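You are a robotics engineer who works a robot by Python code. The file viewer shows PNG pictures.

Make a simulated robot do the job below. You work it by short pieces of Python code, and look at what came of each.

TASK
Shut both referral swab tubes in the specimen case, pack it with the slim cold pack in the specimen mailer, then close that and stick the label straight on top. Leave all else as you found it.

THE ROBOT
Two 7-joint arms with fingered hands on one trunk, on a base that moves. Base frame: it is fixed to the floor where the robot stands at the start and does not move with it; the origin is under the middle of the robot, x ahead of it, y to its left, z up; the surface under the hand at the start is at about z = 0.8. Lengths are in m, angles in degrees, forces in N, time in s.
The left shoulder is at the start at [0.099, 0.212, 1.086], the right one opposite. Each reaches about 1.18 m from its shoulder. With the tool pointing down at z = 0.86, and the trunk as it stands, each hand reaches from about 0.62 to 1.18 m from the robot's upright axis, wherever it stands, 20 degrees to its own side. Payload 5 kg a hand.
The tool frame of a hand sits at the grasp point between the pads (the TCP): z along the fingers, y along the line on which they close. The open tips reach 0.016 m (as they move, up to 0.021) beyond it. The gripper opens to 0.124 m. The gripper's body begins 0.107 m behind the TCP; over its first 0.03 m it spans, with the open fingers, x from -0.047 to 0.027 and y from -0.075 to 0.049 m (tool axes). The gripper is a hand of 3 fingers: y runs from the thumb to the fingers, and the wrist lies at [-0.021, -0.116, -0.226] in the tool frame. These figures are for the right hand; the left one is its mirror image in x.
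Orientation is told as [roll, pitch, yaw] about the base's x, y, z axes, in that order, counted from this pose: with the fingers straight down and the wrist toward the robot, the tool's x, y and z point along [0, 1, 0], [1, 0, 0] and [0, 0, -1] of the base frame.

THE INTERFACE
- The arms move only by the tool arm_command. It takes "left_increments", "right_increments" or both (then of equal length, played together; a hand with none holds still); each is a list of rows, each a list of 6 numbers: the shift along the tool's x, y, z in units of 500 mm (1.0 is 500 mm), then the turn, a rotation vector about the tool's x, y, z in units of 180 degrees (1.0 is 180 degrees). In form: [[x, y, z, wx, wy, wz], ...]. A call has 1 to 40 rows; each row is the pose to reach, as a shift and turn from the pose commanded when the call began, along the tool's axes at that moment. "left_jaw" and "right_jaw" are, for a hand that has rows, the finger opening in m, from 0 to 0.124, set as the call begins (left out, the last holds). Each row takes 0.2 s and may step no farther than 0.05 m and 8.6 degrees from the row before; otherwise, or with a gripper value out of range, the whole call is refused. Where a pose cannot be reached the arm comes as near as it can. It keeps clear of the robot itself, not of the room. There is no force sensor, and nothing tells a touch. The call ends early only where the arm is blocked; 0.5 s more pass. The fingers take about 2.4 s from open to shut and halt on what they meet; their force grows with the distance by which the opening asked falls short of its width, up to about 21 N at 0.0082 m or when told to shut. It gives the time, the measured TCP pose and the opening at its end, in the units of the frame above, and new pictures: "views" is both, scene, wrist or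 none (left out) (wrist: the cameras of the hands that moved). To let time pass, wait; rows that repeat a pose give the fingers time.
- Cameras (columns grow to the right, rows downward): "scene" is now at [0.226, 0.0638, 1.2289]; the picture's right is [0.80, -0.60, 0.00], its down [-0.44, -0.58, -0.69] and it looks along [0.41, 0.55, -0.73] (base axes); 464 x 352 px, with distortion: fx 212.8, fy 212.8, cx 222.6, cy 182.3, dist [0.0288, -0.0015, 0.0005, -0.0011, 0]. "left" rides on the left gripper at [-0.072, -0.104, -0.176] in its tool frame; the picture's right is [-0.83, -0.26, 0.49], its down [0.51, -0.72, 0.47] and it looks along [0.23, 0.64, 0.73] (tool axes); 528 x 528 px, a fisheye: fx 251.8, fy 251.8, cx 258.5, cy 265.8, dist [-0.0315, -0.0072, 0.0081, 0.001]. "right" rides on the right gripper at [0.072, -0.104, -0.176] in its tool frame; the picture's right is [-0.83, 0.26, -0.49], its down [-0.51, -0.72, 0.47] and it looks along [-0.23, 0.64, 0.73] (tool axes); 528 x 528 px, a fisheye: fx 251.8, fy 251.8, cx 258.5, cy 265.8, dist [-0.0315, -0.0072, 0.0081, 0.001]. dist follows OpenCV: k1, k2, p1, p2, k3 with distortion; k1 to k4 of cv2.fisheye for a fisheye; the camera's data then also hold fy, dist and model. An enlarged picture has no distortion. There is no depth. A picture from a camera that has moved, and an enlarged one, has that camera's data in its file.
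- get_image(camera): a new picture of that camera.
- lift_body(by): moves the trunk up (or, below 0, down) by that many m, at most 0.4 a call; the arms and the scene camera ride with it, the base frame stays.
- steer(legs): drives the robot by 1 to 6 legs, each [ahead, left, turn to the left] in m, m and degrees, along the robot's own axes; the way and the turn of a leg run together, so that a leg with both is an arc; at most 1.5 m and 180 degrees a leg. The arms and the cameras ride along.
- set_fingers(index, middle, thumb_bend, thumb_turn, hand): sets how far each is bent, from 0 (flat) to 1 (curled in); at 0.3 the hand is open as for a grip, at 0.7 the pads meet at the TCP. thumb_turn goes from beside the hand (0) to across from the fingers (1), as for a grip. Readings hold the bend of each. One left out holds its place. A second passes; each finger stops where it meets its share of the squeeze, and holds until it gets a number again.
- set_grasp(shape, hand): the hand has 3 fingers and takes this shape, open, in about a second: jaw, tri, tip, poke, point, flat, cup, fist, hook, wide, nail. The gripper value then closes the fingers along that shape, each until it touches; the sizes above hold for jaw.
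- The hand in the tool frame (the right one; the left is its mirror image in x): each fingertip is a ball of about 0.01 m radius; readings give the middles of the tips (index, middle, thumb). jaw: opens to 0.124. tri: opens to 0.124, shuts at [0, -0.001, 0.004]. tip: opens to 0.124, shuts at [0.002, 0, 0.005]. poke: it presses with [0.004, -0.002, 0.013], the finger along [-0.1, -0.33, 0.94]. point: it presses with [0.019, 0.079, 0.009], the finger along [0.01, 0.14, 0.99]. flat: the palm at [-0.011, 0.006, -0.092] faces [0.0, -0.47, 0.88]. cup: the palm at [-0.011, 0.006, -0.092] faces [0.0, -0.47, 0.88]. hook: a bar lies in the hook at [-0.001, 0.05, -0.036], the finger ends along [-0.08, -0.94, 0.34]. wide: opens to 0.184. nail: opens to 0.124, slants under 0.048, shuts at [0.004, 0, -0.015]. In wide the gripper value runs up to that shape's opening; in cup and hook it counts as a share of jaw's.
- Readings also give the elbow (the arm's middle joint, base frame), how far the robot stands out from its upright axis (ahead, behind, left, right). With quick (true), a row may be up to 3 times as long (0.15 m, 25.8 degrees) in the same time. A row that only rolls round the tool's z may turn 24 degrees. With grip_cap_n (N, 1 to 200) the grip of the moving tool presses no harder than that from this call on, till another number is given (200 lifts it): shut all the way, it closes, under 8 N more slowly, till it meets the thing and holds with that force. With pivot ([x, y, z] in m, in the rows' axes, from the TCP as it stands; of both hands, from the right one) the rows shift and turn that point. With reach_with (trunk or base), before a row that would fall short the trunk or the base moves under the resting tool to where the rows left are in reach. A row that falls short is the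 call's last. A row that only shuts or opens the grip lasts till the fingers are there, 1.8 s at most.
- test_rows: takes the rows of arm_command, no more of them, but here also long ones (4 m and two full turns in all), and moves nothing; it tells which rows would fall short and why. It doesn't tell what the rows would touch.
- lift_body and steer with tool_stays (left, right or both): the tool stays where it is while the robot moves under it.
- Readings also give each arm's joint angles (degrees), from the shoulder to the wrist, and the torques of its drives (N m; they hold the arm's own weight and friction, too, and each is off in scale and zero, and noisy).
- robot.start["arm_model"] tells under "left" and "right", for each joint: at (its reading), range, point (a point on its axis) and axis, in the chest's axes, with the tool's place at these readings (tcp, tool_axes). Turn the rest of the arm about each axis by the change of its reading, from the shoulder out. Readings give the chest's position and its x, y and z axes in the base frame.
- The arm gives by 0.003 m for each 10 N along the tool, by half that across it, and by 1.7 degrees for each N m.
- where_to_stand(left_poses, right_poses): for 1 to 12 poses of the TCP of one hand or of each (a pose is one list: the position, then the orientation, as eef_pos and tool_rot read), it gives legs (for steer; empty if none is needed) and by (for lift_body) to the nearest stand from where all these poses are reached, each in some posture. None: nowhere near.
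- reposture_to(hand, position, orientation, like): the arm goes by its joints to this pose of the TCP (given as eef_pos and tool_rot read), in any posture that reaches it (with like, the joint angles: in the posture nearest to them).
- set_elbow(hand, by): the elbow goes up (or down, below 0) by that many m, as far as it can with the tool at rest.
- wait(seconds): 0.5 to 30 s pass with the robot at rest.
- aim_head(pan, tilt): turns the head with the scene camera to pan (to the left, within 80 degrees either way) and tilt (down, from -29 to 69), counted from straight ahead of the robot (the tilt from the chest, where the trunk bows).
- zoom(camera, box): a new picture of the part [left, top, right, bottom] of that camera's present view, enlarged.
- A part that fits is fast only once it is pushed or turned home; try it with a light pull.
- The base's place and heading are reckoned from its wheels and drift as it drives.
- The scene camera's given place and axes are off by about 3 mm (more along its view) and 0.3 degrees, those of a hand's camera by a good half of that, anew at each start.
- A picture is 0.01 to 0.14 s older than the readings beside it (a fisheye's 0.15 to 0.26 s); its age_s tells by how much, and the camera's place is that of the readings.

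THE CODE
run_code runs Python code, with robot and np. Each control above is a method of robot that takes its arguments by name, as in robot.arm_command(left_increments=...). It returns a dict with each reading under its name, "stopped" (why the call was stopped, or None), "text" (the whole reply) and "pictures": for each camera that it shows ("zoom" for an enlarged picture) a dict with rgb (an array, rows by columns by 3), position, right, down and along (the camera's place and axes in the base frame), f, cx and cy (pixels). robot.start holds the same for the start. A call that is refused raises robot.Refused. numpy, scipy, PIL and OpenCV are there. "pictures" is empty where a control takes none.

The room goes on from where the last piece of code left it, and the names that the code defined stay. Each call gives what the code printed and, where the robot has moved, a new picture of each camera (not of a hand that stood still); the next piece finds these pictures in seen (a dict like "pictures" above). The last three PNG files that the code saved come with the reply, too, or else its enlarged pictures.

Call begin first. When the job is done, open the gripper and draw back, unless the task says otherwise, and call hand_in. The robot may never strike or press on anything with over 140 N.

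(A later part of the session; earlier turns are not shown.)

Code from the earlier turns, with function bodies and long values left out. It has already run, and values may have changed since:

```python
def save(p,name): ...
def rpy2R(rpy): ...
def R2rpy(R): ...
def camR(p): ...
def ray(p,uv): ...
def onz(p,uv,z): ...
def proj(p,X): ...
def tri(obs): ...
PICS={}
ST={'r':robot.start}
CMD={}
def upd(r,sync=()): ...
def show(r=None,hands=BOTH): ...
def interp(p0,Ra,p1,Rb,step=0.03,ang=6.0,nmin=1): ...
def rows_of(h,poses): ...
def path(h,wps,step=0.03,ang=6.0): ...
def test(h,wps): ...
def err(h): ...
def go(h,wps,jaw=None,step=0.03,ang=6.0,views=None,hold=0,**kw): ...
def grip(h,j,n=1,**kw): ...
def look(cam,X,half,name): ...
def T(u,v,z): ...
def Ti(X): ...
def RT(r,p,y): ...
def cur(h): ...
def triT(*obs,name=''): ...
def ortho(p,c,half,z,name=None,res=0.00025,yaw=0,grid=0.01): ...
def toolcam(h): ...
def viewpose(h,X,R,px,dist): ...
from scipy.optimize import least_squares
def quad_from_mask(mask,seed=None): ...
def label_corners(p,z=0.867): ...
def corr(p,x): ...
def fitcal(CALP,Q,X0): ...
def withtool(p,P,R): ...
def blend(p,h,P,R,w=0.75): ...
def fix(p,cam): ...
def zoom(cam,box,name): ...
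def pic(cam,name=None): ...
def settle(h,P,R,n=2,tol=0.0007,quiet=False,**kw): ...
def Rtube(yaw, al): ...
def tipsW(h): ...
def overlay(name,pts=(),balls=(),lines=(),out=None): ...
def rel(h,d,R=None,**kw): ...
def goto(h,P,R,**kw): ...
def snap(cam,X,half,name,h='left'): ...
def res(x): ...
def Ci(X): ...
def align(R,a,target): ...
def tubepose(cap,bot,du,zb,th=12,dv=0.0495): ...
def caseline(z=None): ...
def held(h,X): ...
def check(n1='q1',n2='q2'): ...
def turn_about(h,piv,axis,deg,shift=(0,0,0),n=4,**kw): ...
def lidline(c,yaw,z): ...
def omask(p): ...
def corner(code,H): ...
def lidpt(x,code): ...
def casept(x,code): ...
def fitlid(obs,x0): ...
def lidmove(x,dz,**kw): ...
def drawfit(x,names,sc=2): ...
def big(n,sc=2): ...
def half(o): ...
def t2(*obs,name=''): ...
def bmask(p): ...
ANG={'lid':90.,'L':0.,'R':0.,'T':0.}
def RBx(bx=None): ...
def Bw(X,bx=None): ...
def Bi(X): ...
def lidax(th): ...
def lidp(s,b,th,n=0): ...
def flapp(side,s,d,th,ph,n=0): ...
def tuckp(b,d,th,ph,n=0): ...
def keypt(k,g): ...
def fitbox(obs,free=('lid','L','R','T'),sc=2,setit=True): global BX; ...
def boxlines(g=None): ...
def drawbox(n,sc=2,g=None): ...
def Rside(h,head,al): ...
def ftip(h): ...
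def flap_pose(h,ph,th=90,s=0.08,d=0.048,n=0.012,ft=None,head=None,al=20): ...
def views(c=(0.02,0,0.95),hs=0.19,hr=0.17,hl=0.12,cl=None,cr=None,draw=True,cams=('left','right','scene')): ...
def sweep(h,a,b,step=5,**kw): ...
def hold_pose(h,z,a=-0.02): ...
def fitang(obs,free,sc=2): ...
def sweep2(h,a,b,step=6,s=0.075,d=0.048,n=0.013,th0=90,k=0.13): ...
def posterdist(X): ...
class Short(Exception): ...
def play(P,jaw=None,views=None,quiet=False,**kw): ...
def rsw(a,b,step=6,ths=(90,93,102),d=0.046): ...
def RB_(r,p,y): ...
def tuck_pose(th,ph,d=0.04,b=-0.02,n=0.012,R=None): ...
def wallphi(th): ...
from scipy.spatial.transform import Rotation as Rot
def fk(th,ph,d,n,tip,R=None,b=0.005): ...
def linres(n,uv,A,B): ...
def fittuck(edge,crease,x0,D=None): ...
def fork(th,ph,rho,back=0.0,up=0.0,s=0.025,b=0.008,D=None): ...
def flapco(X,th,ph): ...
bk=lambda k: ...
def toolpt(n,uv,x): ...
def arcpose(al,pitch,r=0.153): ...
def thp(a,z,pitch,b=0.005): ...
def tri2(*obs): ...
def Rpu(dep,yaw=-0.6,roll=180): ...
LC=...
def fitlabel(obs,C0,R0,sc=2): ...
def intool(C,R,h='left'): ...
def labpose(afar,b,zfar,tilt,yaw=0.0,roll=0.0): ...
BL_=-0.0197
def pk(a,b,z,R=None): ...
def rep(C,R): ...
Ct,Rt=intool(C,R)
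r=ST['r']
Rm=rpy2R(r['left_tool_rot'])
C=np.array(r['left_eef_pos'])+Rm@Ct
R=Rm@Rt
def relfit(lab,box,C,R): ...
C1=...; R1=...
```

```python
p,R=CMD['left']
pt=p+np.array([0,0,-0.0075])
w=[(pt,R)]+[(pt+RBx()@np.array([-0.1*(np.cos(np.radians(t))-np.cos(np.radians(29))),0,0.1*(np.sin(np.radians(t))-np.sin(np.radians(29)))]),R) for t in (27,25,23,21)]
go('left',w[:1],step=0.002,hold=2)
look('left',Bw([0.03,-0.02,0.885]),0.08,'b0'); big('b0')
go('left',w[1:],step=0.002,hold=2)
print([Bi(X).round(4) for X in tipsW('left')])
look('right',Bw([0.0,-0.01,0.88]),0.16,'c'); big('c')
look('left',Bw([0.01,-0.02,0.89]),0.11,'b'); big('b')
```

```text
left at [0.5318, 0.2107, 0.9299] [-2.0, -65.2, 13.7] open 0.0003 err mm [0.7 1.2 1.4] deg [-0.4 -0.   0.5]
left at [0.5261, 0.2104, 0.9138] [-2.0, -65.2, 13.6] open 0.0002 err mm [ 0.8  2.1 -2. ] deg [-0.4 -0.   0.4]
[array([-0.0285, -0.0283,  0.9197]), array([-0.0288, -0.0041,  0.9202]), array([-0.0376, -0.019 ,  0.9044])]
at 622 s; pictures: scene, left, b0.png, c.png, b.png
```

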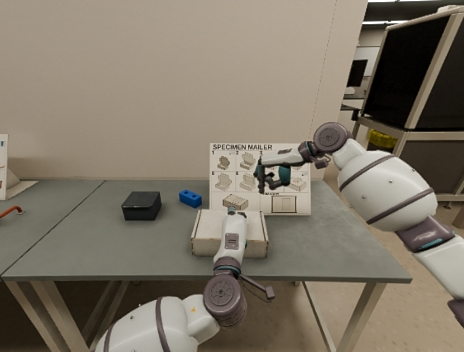

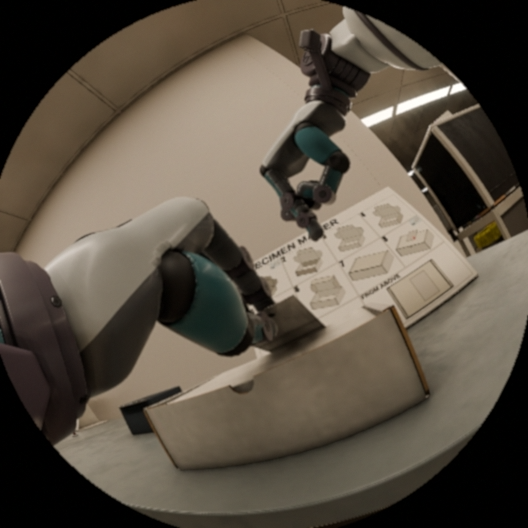

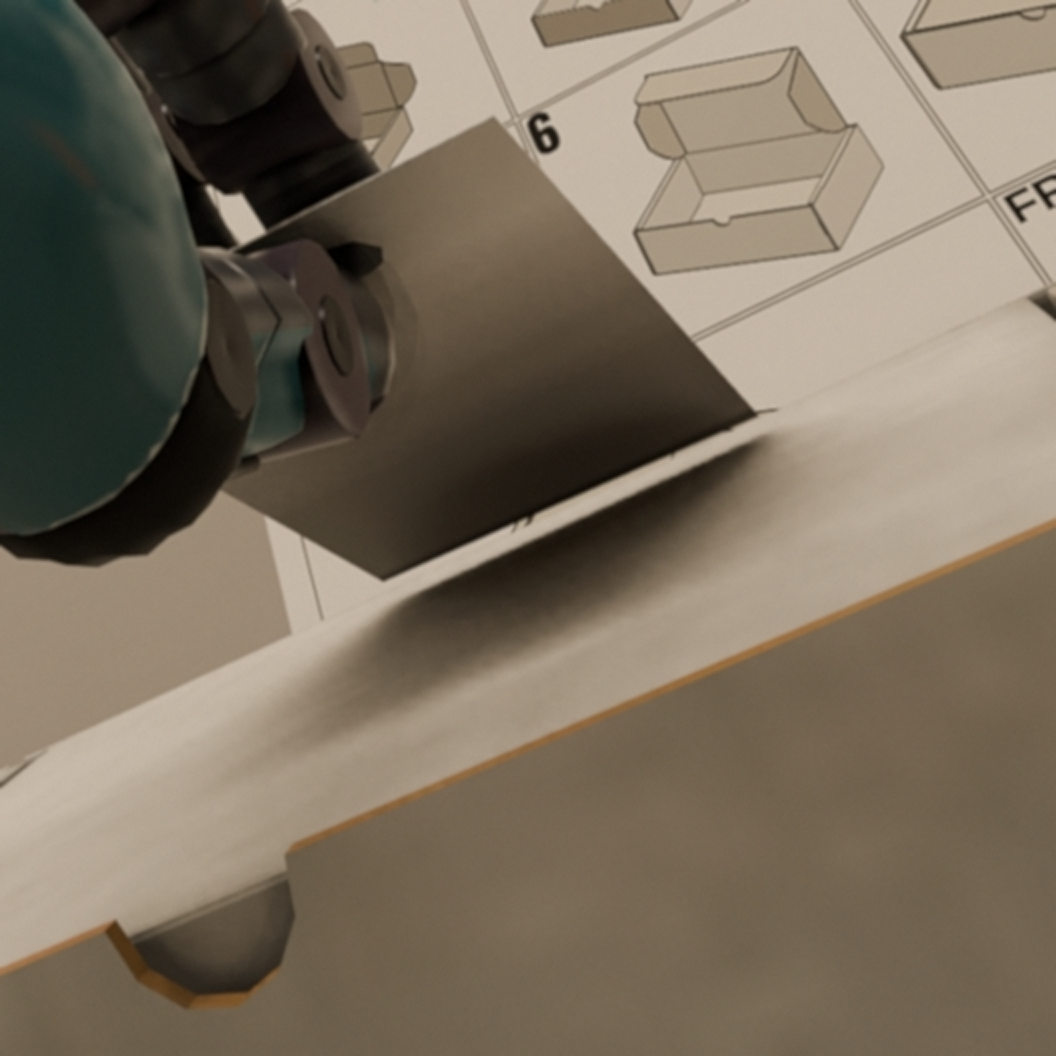

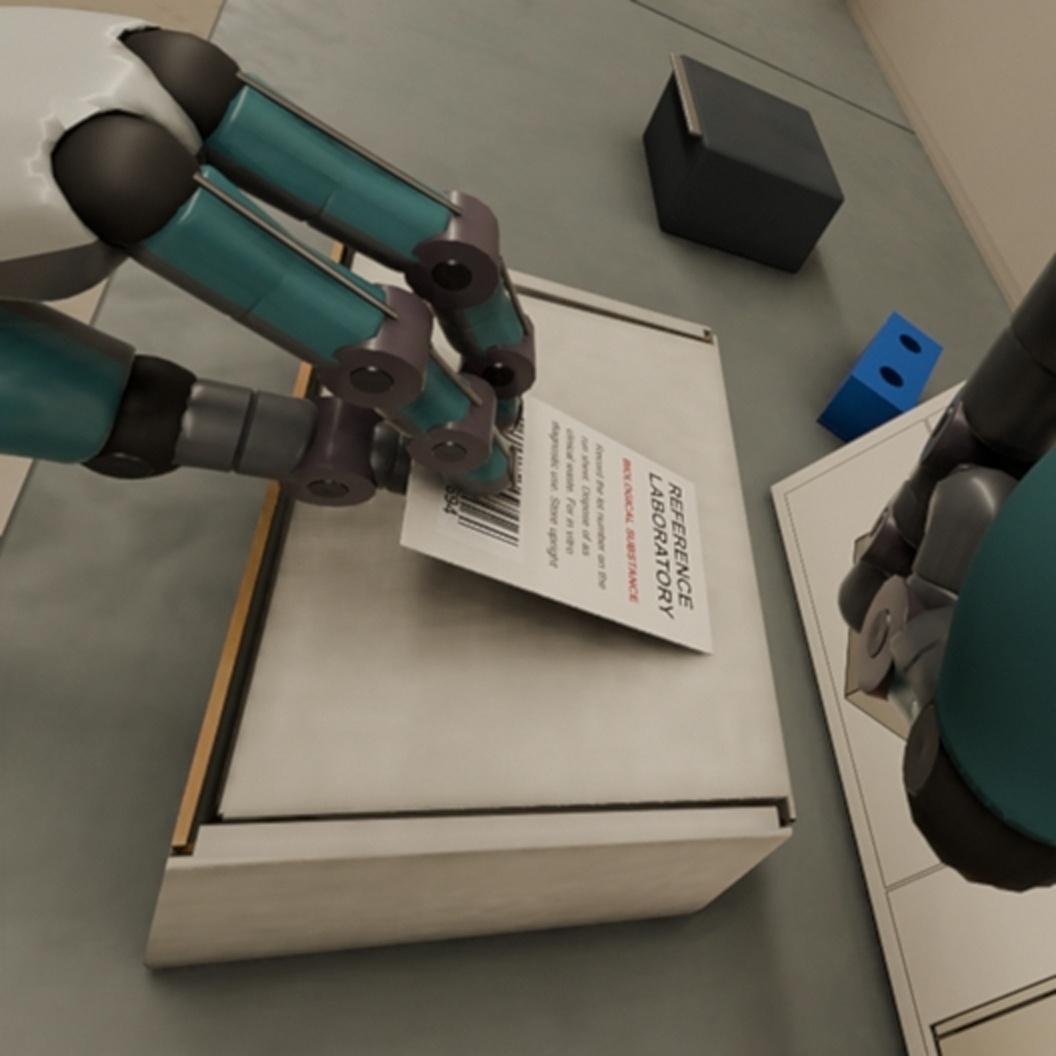

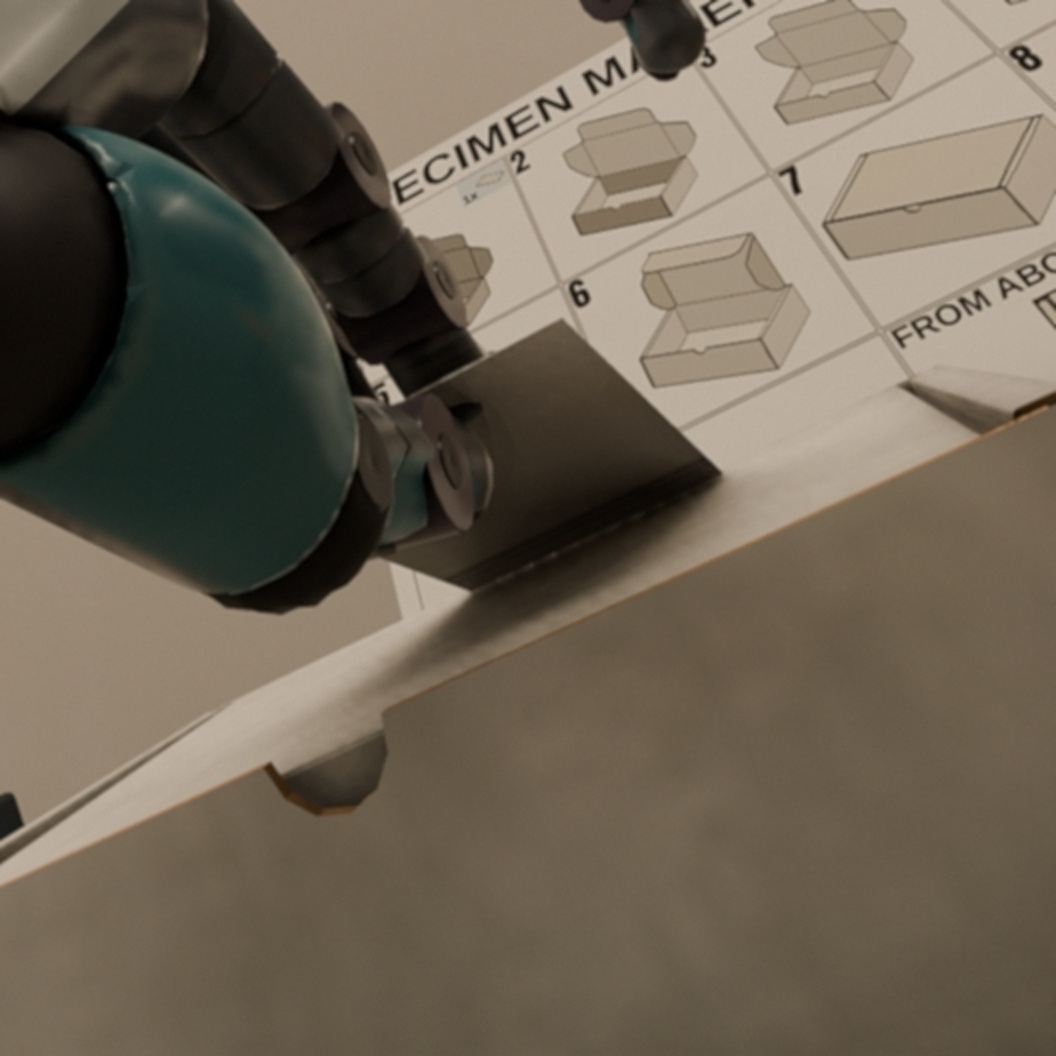

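```python
r=ST['r']; Rm=rpy2R(r['left_tool_rot']); C=np.array(r['left_eef_pos'])+Rm@Ct; R=Rm@Rt
C1,R1=relfit({'c':{'NR':(401,544),'FR':(712,655),'FL':(696,484)},'b':{'NR':(563,319),'FR':(722,474),'FL':(473,591)}},
             {'c':{'btL':(711,328),'btR':(793,831),'ftR':(168,859)},'b':{'notchL':(268,766),'notchR':(381,713),'btR':(939,365)}},C,R)
rep(C1,R1)
look('right',Bw([0.05,-0.035,0.877]),0.09,'a'); big('a')
def onlid(n,uv,z=0.8762): return Bi(onz(PICS[n],(np.array(uv)+0.5)/2-0.5,z))
print(onlid('c',(712,655)),onlid('c',(696,484)),'hinge',onlid('c',(718,345)),onlid('c',(792,800)))
```

```text
rms 0.51 cam offs [ 0.0005  0.0001  0.0002 -0.0001 -0.0014 -0.0008 -0.0002  0.0013 -0.0021 -0.0032 -0.0013 -0.0001]
far mid [ 0.0586 -0.0215  0.8752] near mid [-0.0473 -0.021   0.9173] roll,tilt,yaw [ 0.72 21.66 -0.28]
[ 0.0583 -0.0602  0.8762] [0.06   0.0159 0.8762] hinge [0.0803 0.106  0.8762] [ 0.0806 -0.1105  0.8762]
at 622 s; pictures: a.png
```

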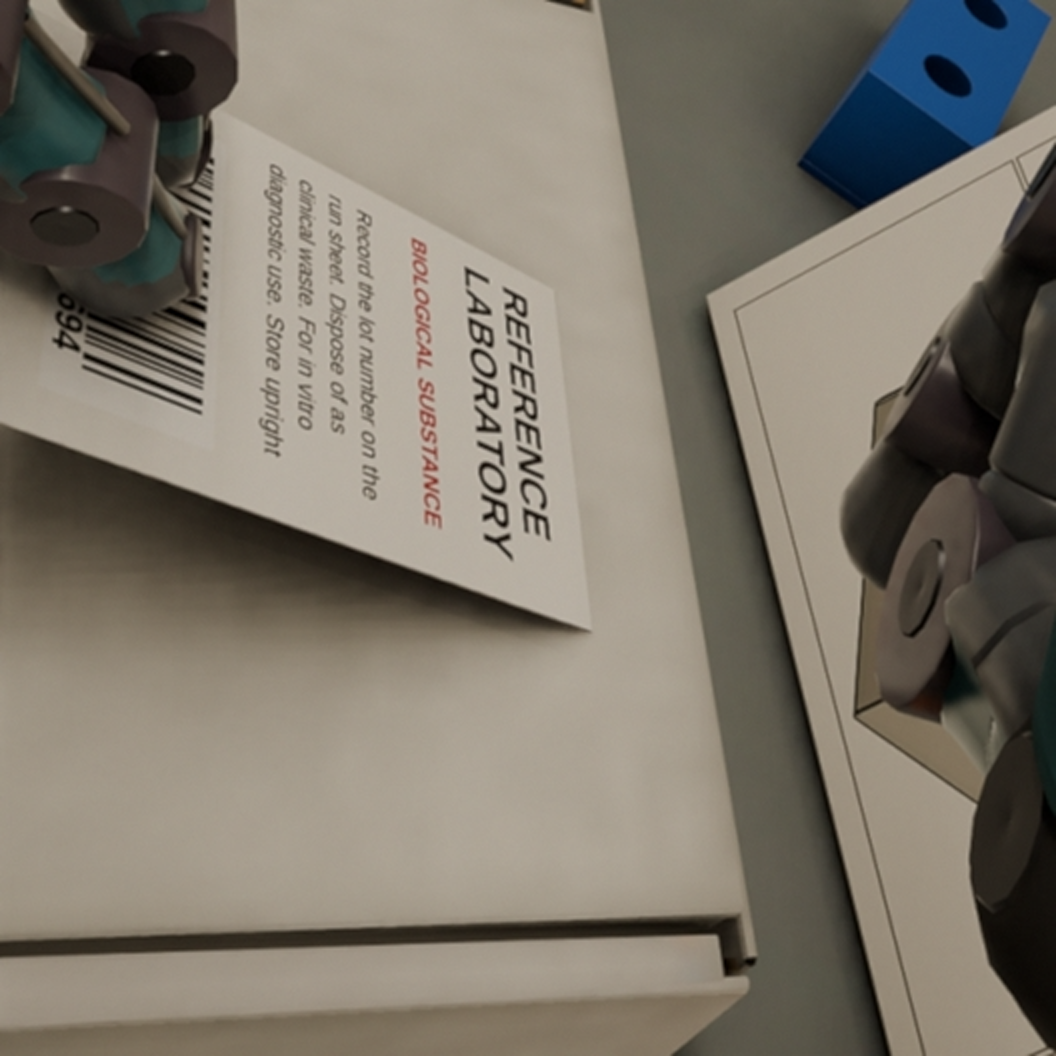

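```python
from scipy.ndimage import map_coordinates, gaussian_filter
def edgefit(n,A,B,z,half=5,N=40):
    g=gaussian_filter(np.asarray(PICS[n]['rgb']).astype(float).mean(2),0.8)
    A=(np.array(A)+0.5)/2-0.5; B=(np.array(B)+0.5)/2-0.5; t=(B-A)/np.linalg.norm(B-A); nn=np.array([-t[1],t[0]]); s=np.arange(-half,half+0.01,0.1); pts=[]
    for k in np.linspace(0.05,0.95,N):
        c=A+(B-A)*k; prof=np.mean([map_coordinates(g,[(c+t*o)[1]+s*nn[1],(c+t*o)[0]+s*nn[0]],order=3) for o in (-1.5,0,1.5)],0); d=np.abs(np.gradient(prof)); pts.append(c+nn*s[d.argmax()])
    X=np.array([Bi(x) for x in onz(PICS[n],np.array(pts),z)]); keep=np.ones(N,bool)
    for it in range(3):
        m=X[keep,:2].mean(0); u,sv,vt=np.linalg.svd(X[keep,:2]-m); res=(X[:,:2]-m)@vt[1]; keep=np.abs(res)<max(0.0002,2*np.median(np.abs(res)))
    ang=(np.degrees(np.arctan2(vt[0][1],vt[0][0]))+45)%90-45
    return m.round(4),round(float(ang),2),int(keep.sum())
print('far edge',edgefit('a',(554,290),(591,631),0.8762,half=3))
print('hinge',edgefit('a',(604,30),(744,900),0.8755))
print('lid right edge',edgefit('a',(0,941),(730,914),0.875,half=3))
```

```text
far edge (array([ 0.059 , -0.0243]), -0.24, 40)
hinge (array([ 0.0811, -0.017 ]), 0.24, 40)
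lid right edge (array([ 0.0203, -0.1096]), 0.65, 40)
at 622 s; pictures: none, as the robot has not moved
```

```python
p,R=CMD['left']; Q=Rot.from_euler('z',0.65,degrees=True).as_matrix(); piv=Bw([0.058,BL_,0.876])
go('left',[(piv+Q@(p-piv),Q@R)],hold=2)
look('right',Bw([0.05,-0.035,0.877]),0.09,'a'); big('a')
print('far edge',edgefit('a',(554,290),(591,631),0.8762,half=4))
print('hinge',edgefit('a',(604,30),(744,900),0.8755))
print('lid right edge',edgefit('a',(0,941),(730,914),0.875,half=3))
go('right',[pk(0.051,-0.06,0.93),pk(0.051,-0.0213,0.905)],step=0.02,hold=2)
print([Bi(X).round(4) for X in tipsW('right')]); show()
look('right',Bw([0.02,-0.02,0.885]),0.10,'c'); big('c')
look('left',Bw([0.04,-0.02,0.90]),0.09,'b'); big('b')
```

```text
left at [0.5261, 0.2104, 0.9139] [-2.0, -65.2, 14.1] open 0.0002 err mm [ 0.5  3.2 -1.9] deg [-0.4 -0.   0.3]
far edge (array([ 0.0588, -0.0243]), -0.03, 40)
hinge (array([ 0.081, -0.017]), 0.25, 40)
lid right edge (array([ 0.0202, -0.1094]), 0.67, 40)
right at [0.614, 0.2205, 0.91] [0.3, -15.1, 77.1] open 0.0002 err mm [-0.6  0.8  1.4] deg [0.2 0.3 0.2]
[array([ 0.048 , -0.0244,  0.9058]), array([ 0.0556, -0.0501,  0.964 ]), array([ 0.0361, -0.0394,  0.9571])]
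t 625.0 stopped None base [-0.2381, 0.0411, 15.6]
  left [0.526, 0.2101, 0.914] [-2.0, -65.2, 14.1] open 0.0002 J [67.0, 25.1, -60.8, 114.5, -51.8, -63.8, 78.3] elb [-0.0026, 0.5072, 0.8025]
  right [0.614, 0.2205, 0.91] [0.3, -15.1, 77.1] open 0.0002 J [86.6, 28.3, -38.2, 85.2, 76.3, -68.2, -27.2] elb [0.3061, -0.2412, 0.9295]
at 625 s; pictures: scene, right, a.png, c.png, b.png
```

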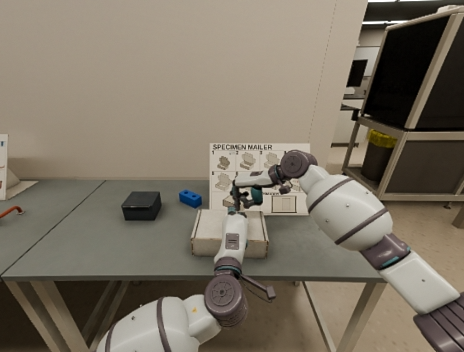

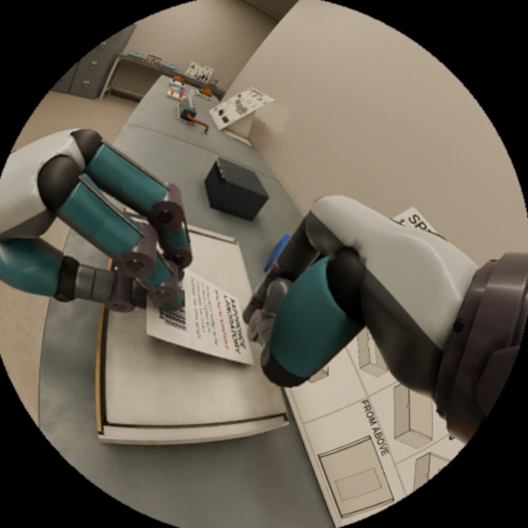

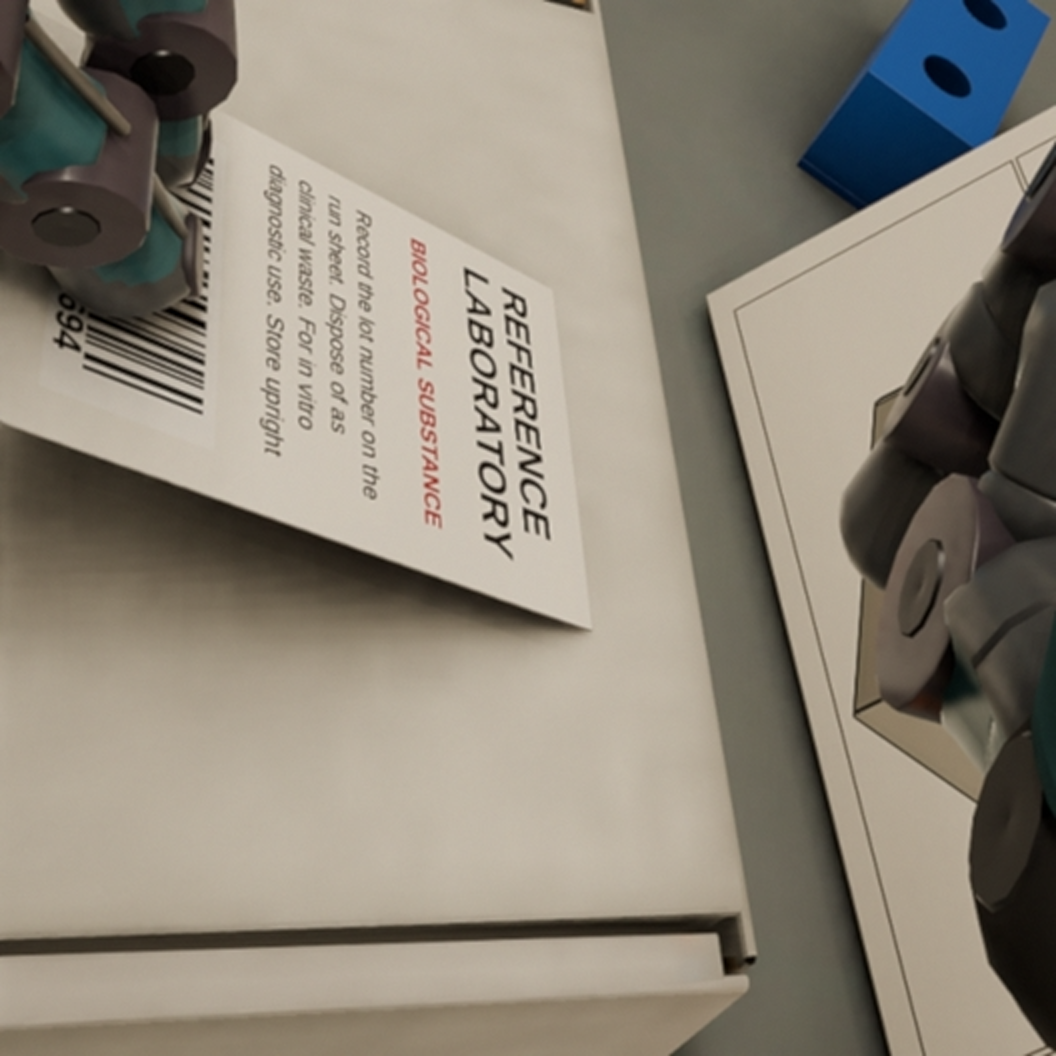

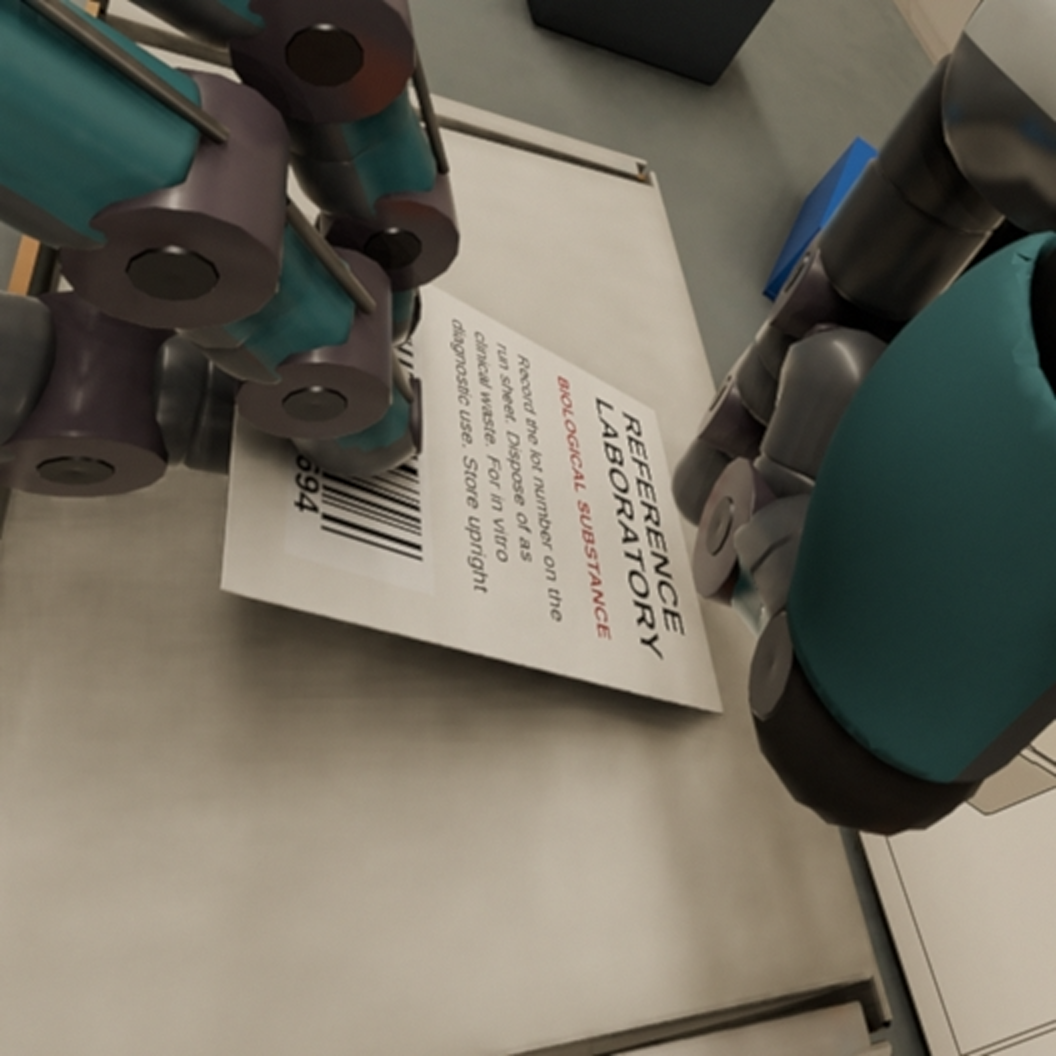

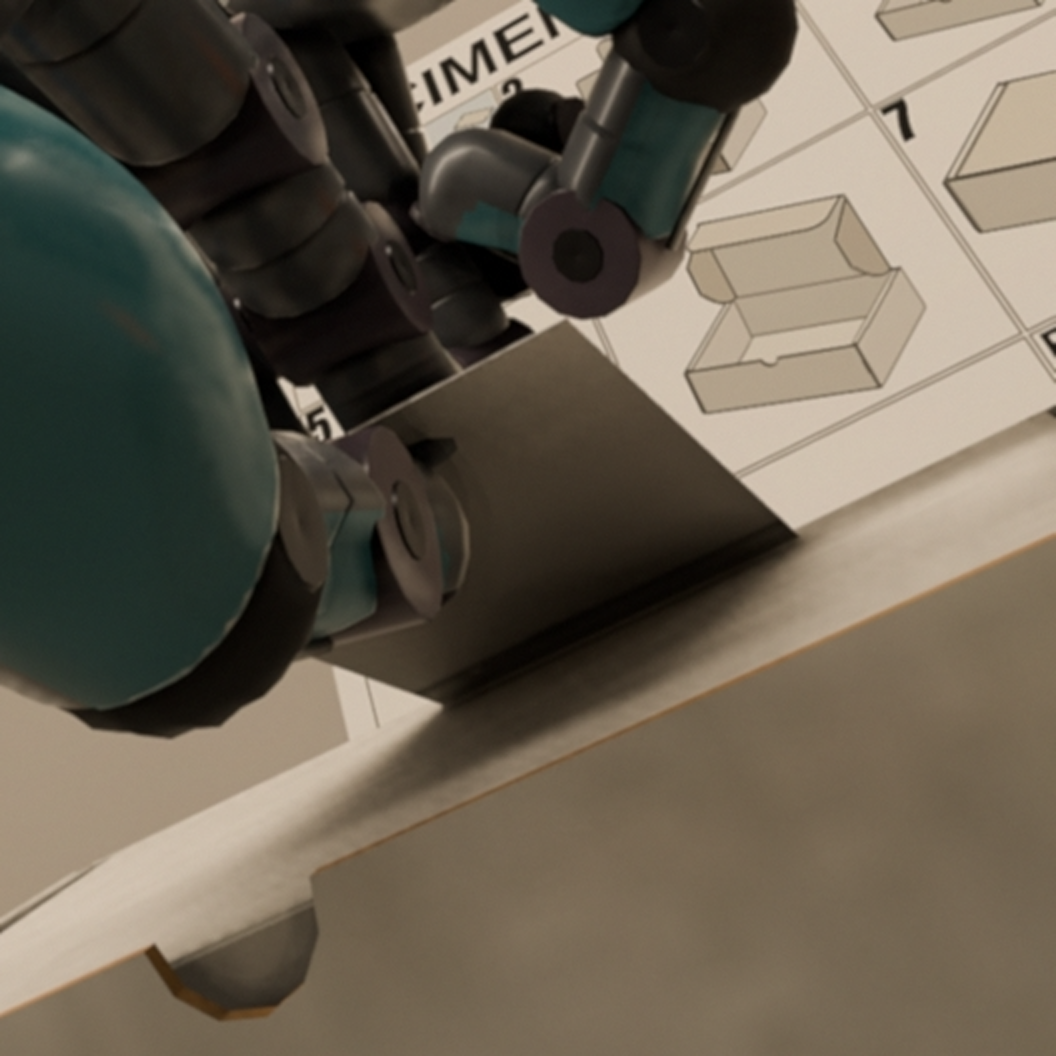

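```python
rel('right',RBx()@np.array([0,0.002,-0.012]),step=0.004,quiet=True)
rel('right',np.array([0,0,-0.0052]),step=0.0015,hold=2)
print([Bi(X).round(4) for X in tipsW('right')][0])
look('right',Bw([0.02,-0.02,0.885]),0.10,'a'); big('a')
pl,Rl_=CMD['left']; pr,Rr_=CMD['right']
play({'left':[(pl,Rl_)]*6,'right':[(pr+np.array([0,0,-0.0003*i]),Rr_) for i in range(1,7)]},{'left':0.012})
print([Bi(X).round(4) for X in tipsW('left')],[Bi(X).round(4) for X in tipsW('right')][0])
look('right',Bw([0.02,-0.02,0.885]),0.10,'c'); big('c')
look('left',Bw([0.0,-0.02,0.89]),0.09,'b'); big('b')
```

```text
right at [0.6126, 0.2228, 0.8931] [0.3, -15.2, 76.9] open 0.0002 err mm [-1.6  1.2  1.7] deg [ 0.3  0.2 -0. ]
[ 0.0471 -0.0218  0.8889]
left at [0.5257, 0.2101, 0.914] [-2.0, -65.2, 14.0] open 0.0117 err mm [ 0.1  2.9 -1.8] deg [-0.4 -0.   0.2]
right at [0.6125, 0.2226, 0.8927] [0.3, -15.2, 76.9] open 0.0002 err mm [-1.7  1.   3.1] deg [ 0.3  0.2 -0. ]
[array([-0.0257, -0.0279,  0.9254]), array([-0.0261, -0.0044,  0.9269]), array([-0.041 , -0.0198,  0.8968])] [ 0.047  -0.022   0.8885]
at 630 s; pictures: scene, right, left, a.png, c.png, b.png
```

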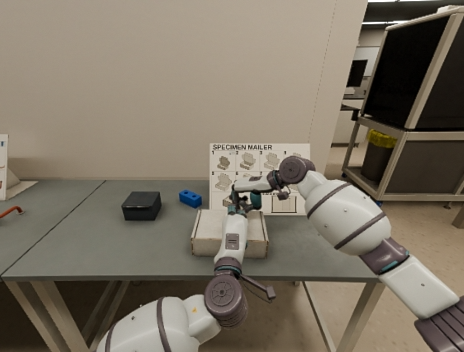

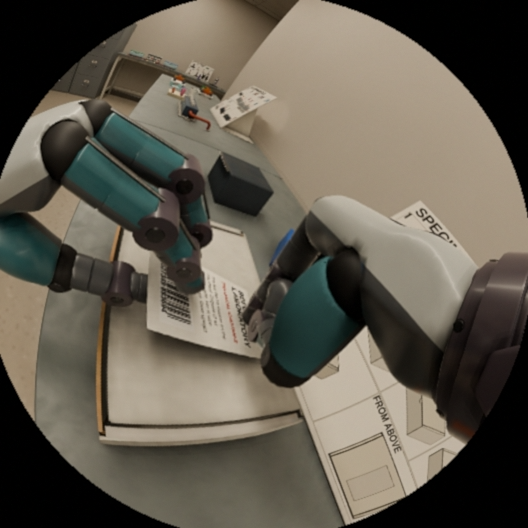

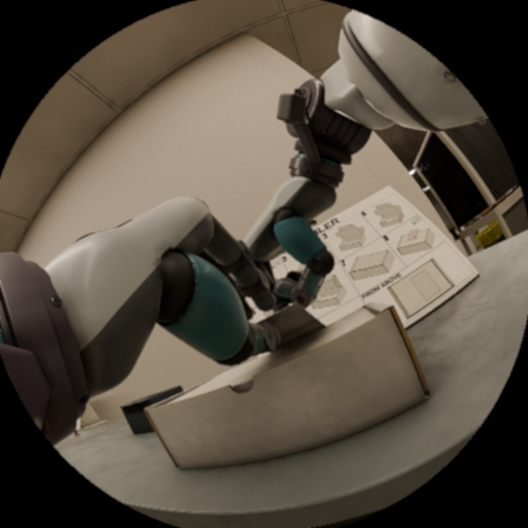

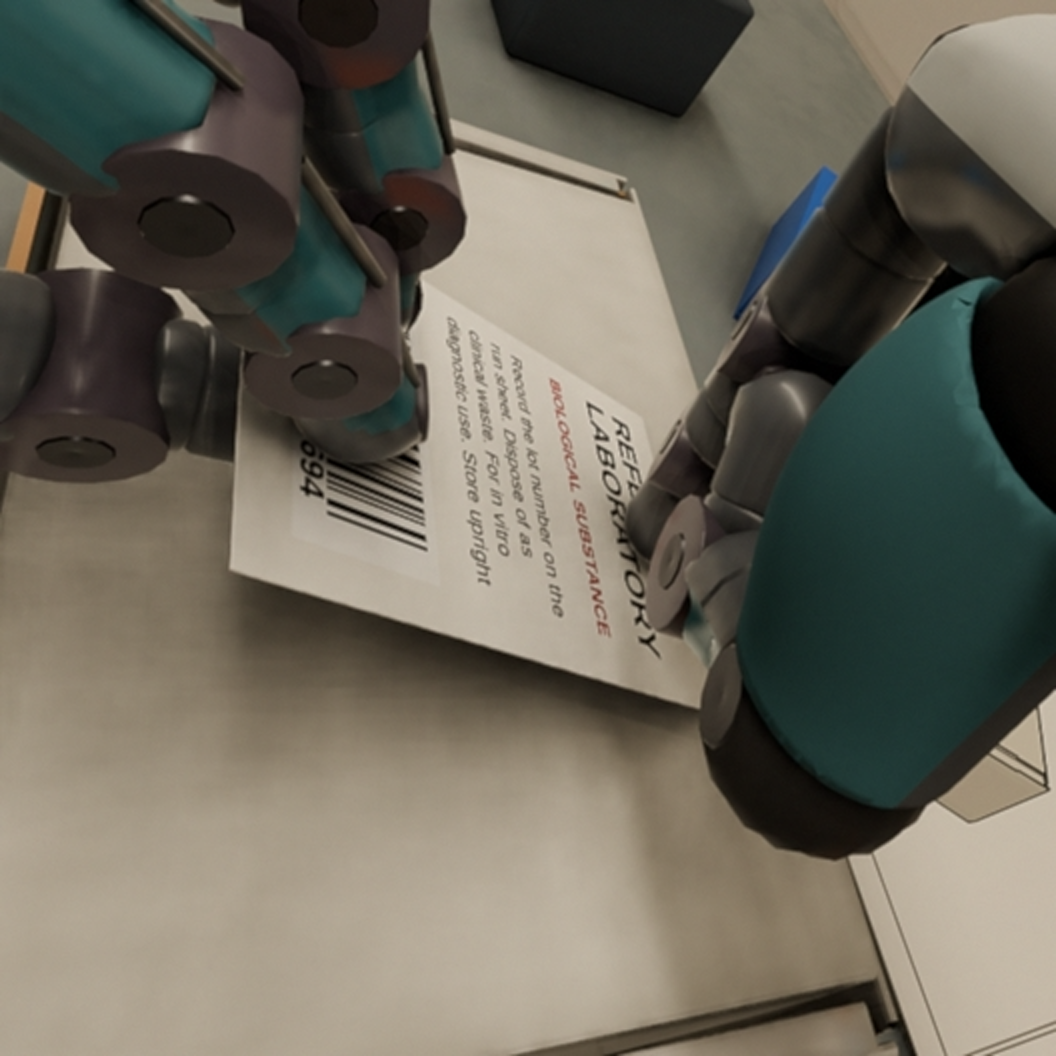

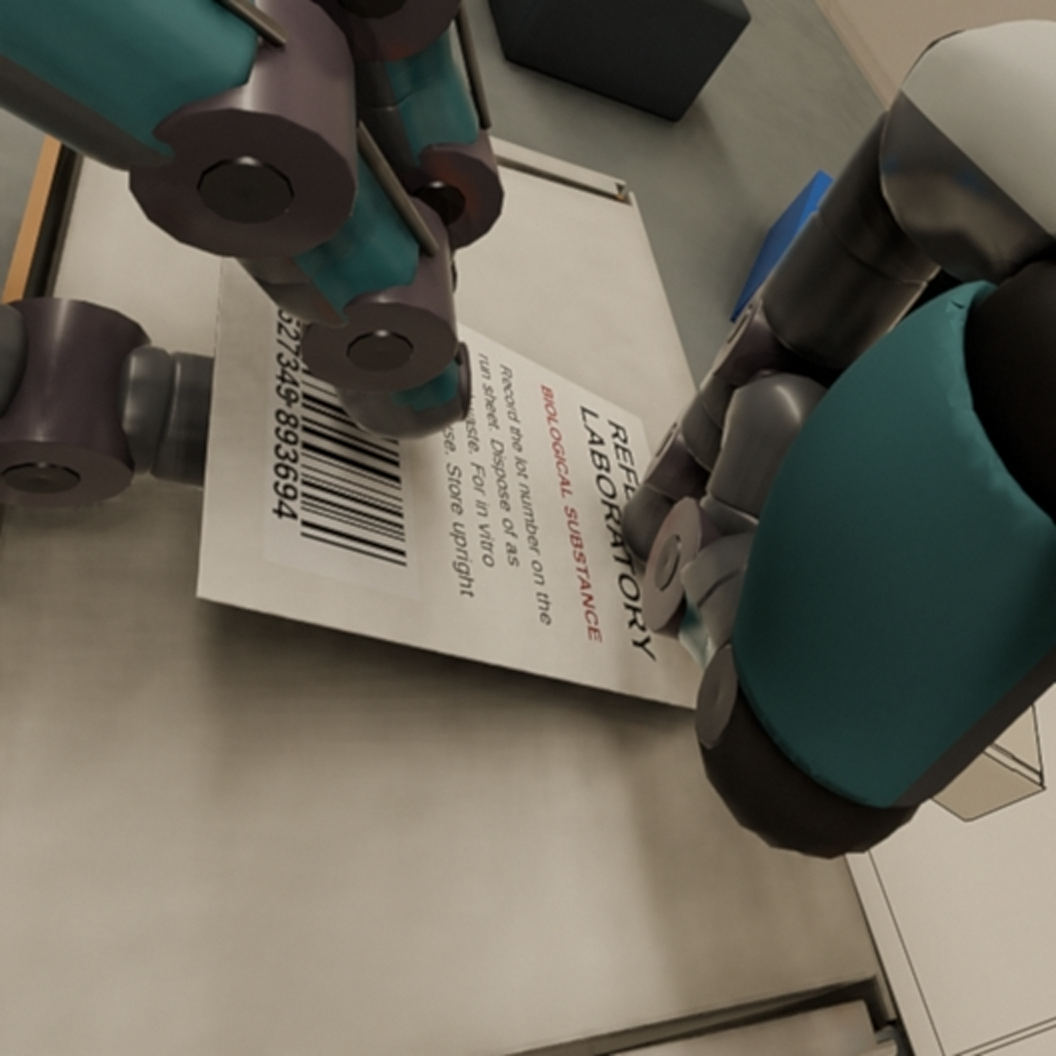

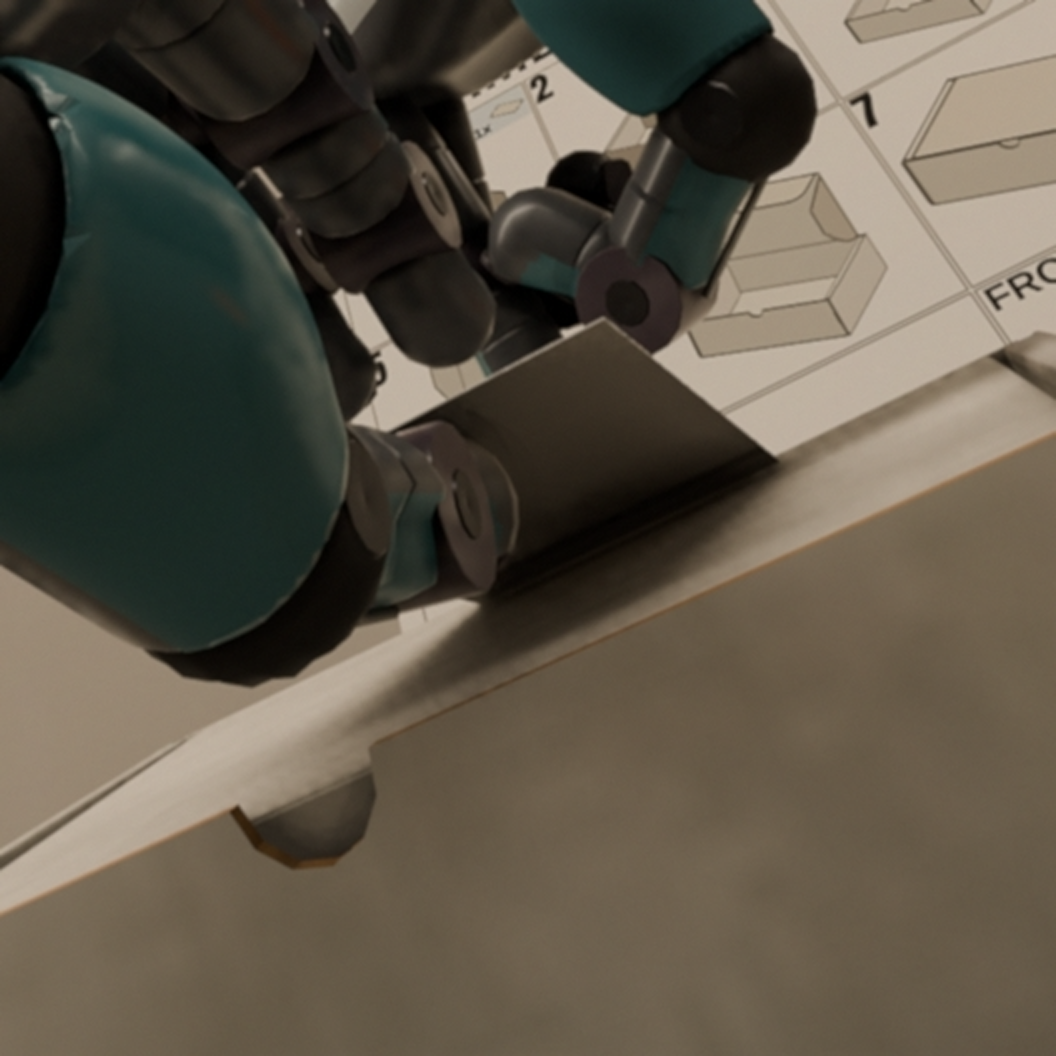

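```python
pl,Rl_=CMD['left']; pr,Rr_=CMD['right']
N=14
L=[(pl+RBx()@np.array([-0.0025*i,0,-0.003*min(1,i/4)]),Rl_) for i in range(1,N+1)]
Rs=[(pr+np.array([0,0,-0.0025*min(1,i/9)]),Rr_) for i in range(1,N+1)]
play({'left':L+[L[-1]]*2,'right':Rs+[Rs[-1]]*2})
print([Bi(X).round(4) for X in tipsW('left')],[Bi(X).round(4) for X in tipsW('right')][0])
look('right',Bw([0.0,-0.02,0.878]),0.12,'c'); big('c')
look('left',Bw([0.0,-0.02,0.88]),0.09,'b'); big('b')
```

```text
left at [0.4917, 0.201, 0.9108] [-2.0, -65.2, 14.0] open 0.0135 err mm [ 0.3  1.2 -2. ] deg [-0.4 -0.   0.2]
right at [0.6121, 0.2222, 0.8889] [0.3, -15.2, 76.9] open 0.0002 err mm [-2.1  0.6  1.8] deg [ 0.3  0.2 -0. ]
[array([-0.0609, -0.0296,  0.9222]), array([-0.0612, -0.0061,  0.9237]), array([-0.0765, -0.0218,  0.8948])] [ 0.0478 -0.0209  0.8861]
at 633 s; pictures: scene, right, left, c.png, b.png
```

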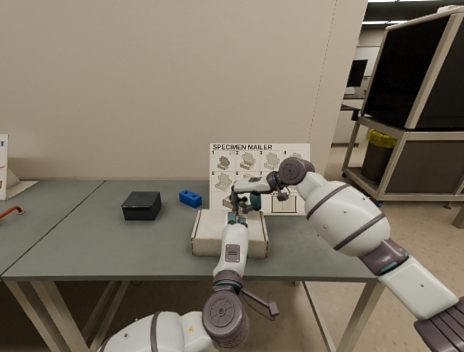

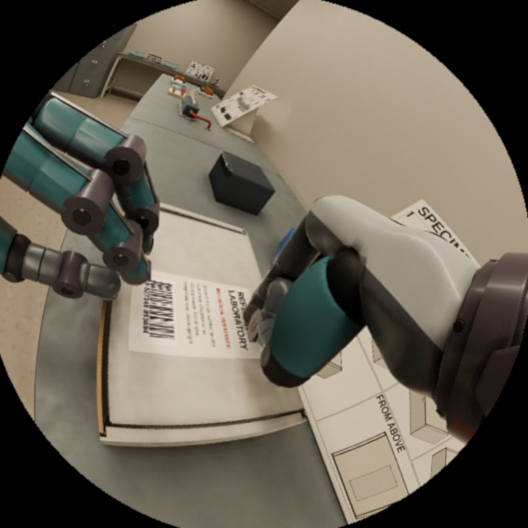

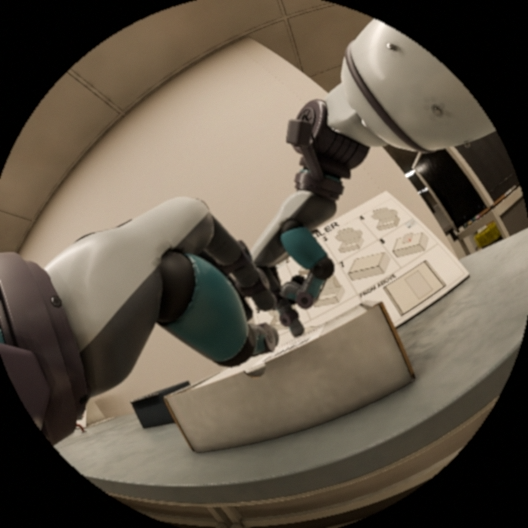

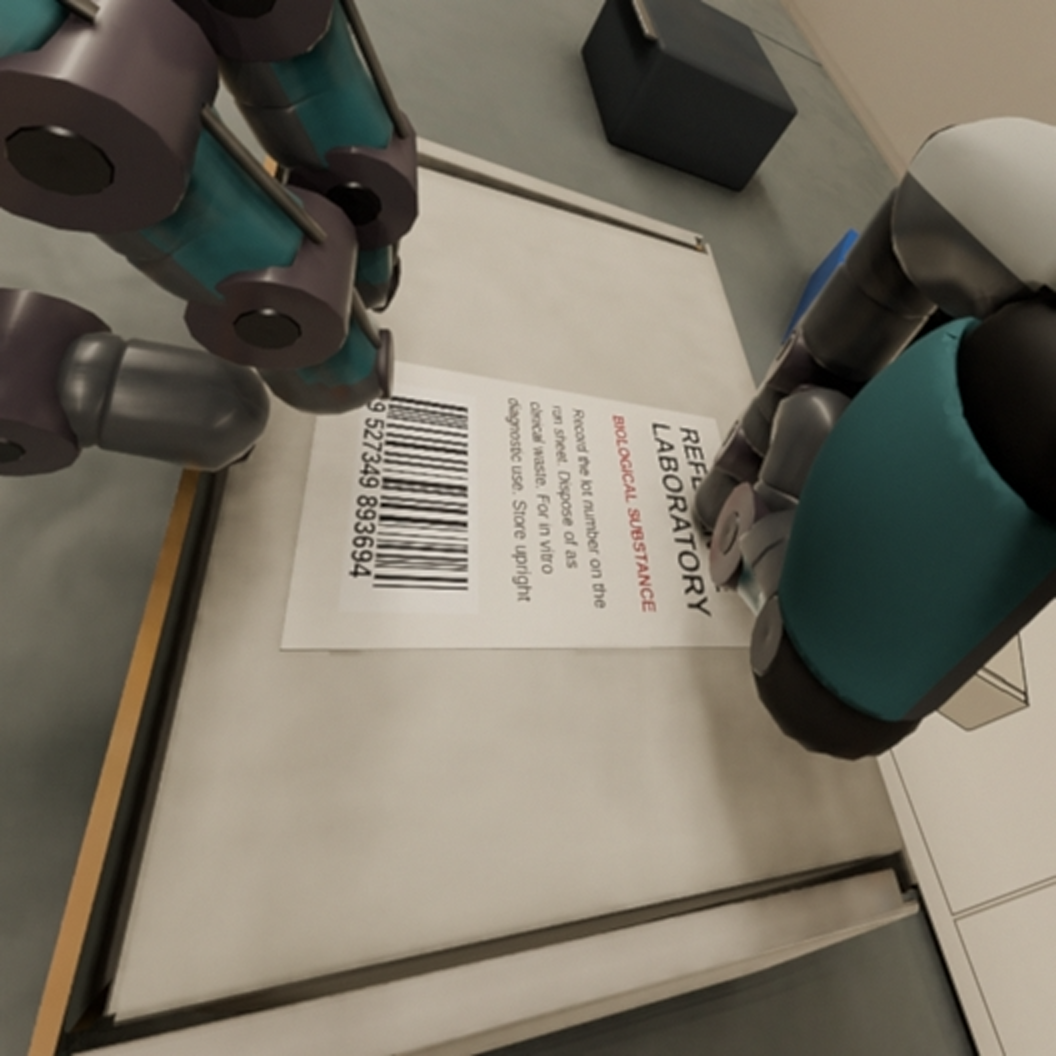

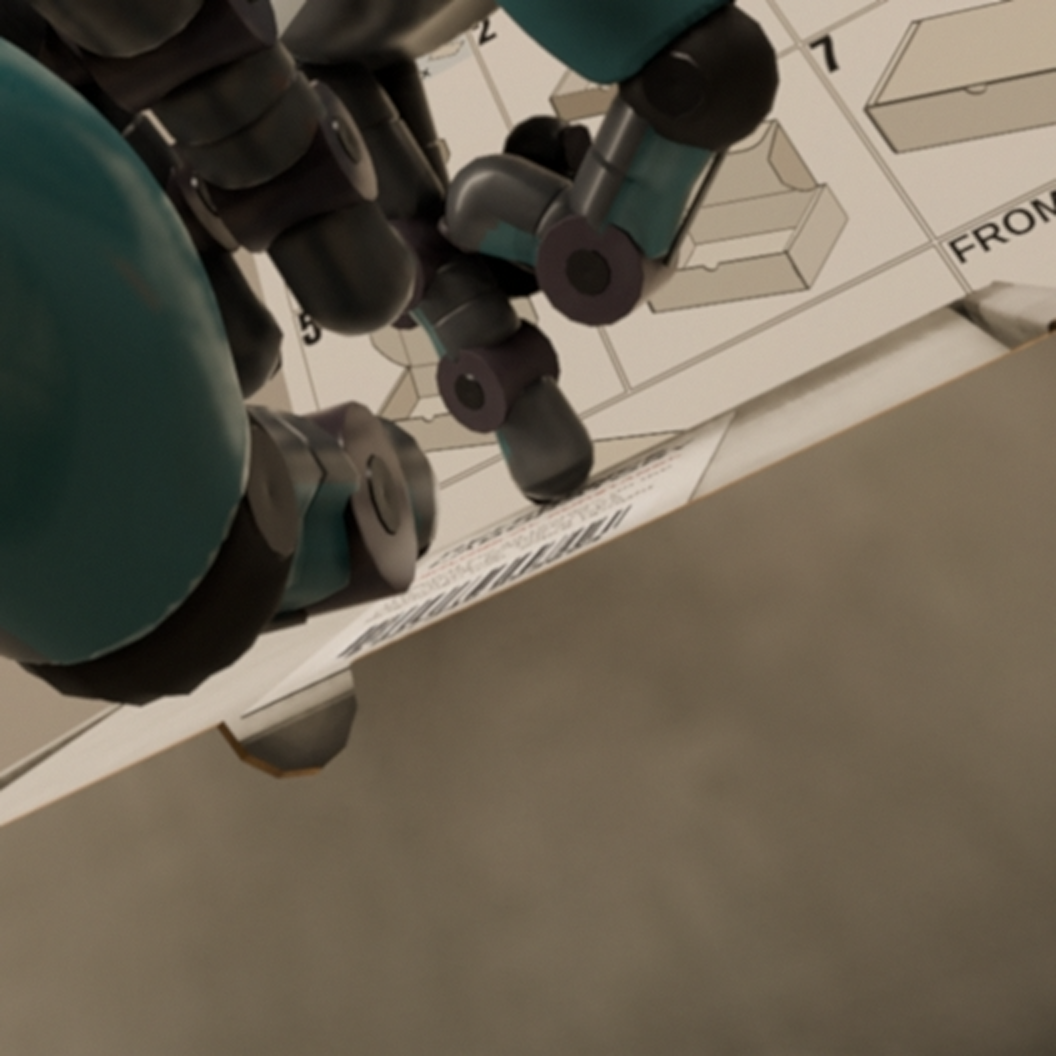

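```python
p,R=CMD['left']
w=[(p+RBx()@np.array([-0.01,0,0.02]),R),(Bw([-0.08,0.08,0.97]),RB_(0,-50,-15)),(Bw([-0.04,0.19,0.99]),RB_(0,-30,-45))]
print(test('left',w))
go('left',w,step=0.025,ang=6)
go('right',[pk(0.051,-0.021,0.91),pk(0.05,-0.10,0.98)],step=0.02,hold=2)
look('right',Bw([0.0,-0.02,0.875]),0.11,'a'); big('a')
look('scene',Bw([0.0,0,0.875]),0.14,'b'); big('b')
look('left',Bw([0.0,0,0.875]),0.14,'c'); big('c')
```

```text
every row is in reach
left fingertips at the last pose, as now bent (base frame): [[0.486, 0.399, 0.991], [0.5, 0.419, 0.992], [0.467, 0.422, 0.977]]
left at [0.4773, 0.4159, 0.9884] [-0.3, -30.3, -32.6] open 0.0135 err mm [-1.4  1.6 -1.6] deg [-0.4 -0.1  0.1]
right at [0.6292, 0.1441, 0.9851] [0.4, -15.1, 77.1] open 0.0002 err mm [-1.1  1.5  1.5] deg [0.2 0.4 0.2]
at 639 s; pictures: scene, right, left, a.png, b.png, c.png
```

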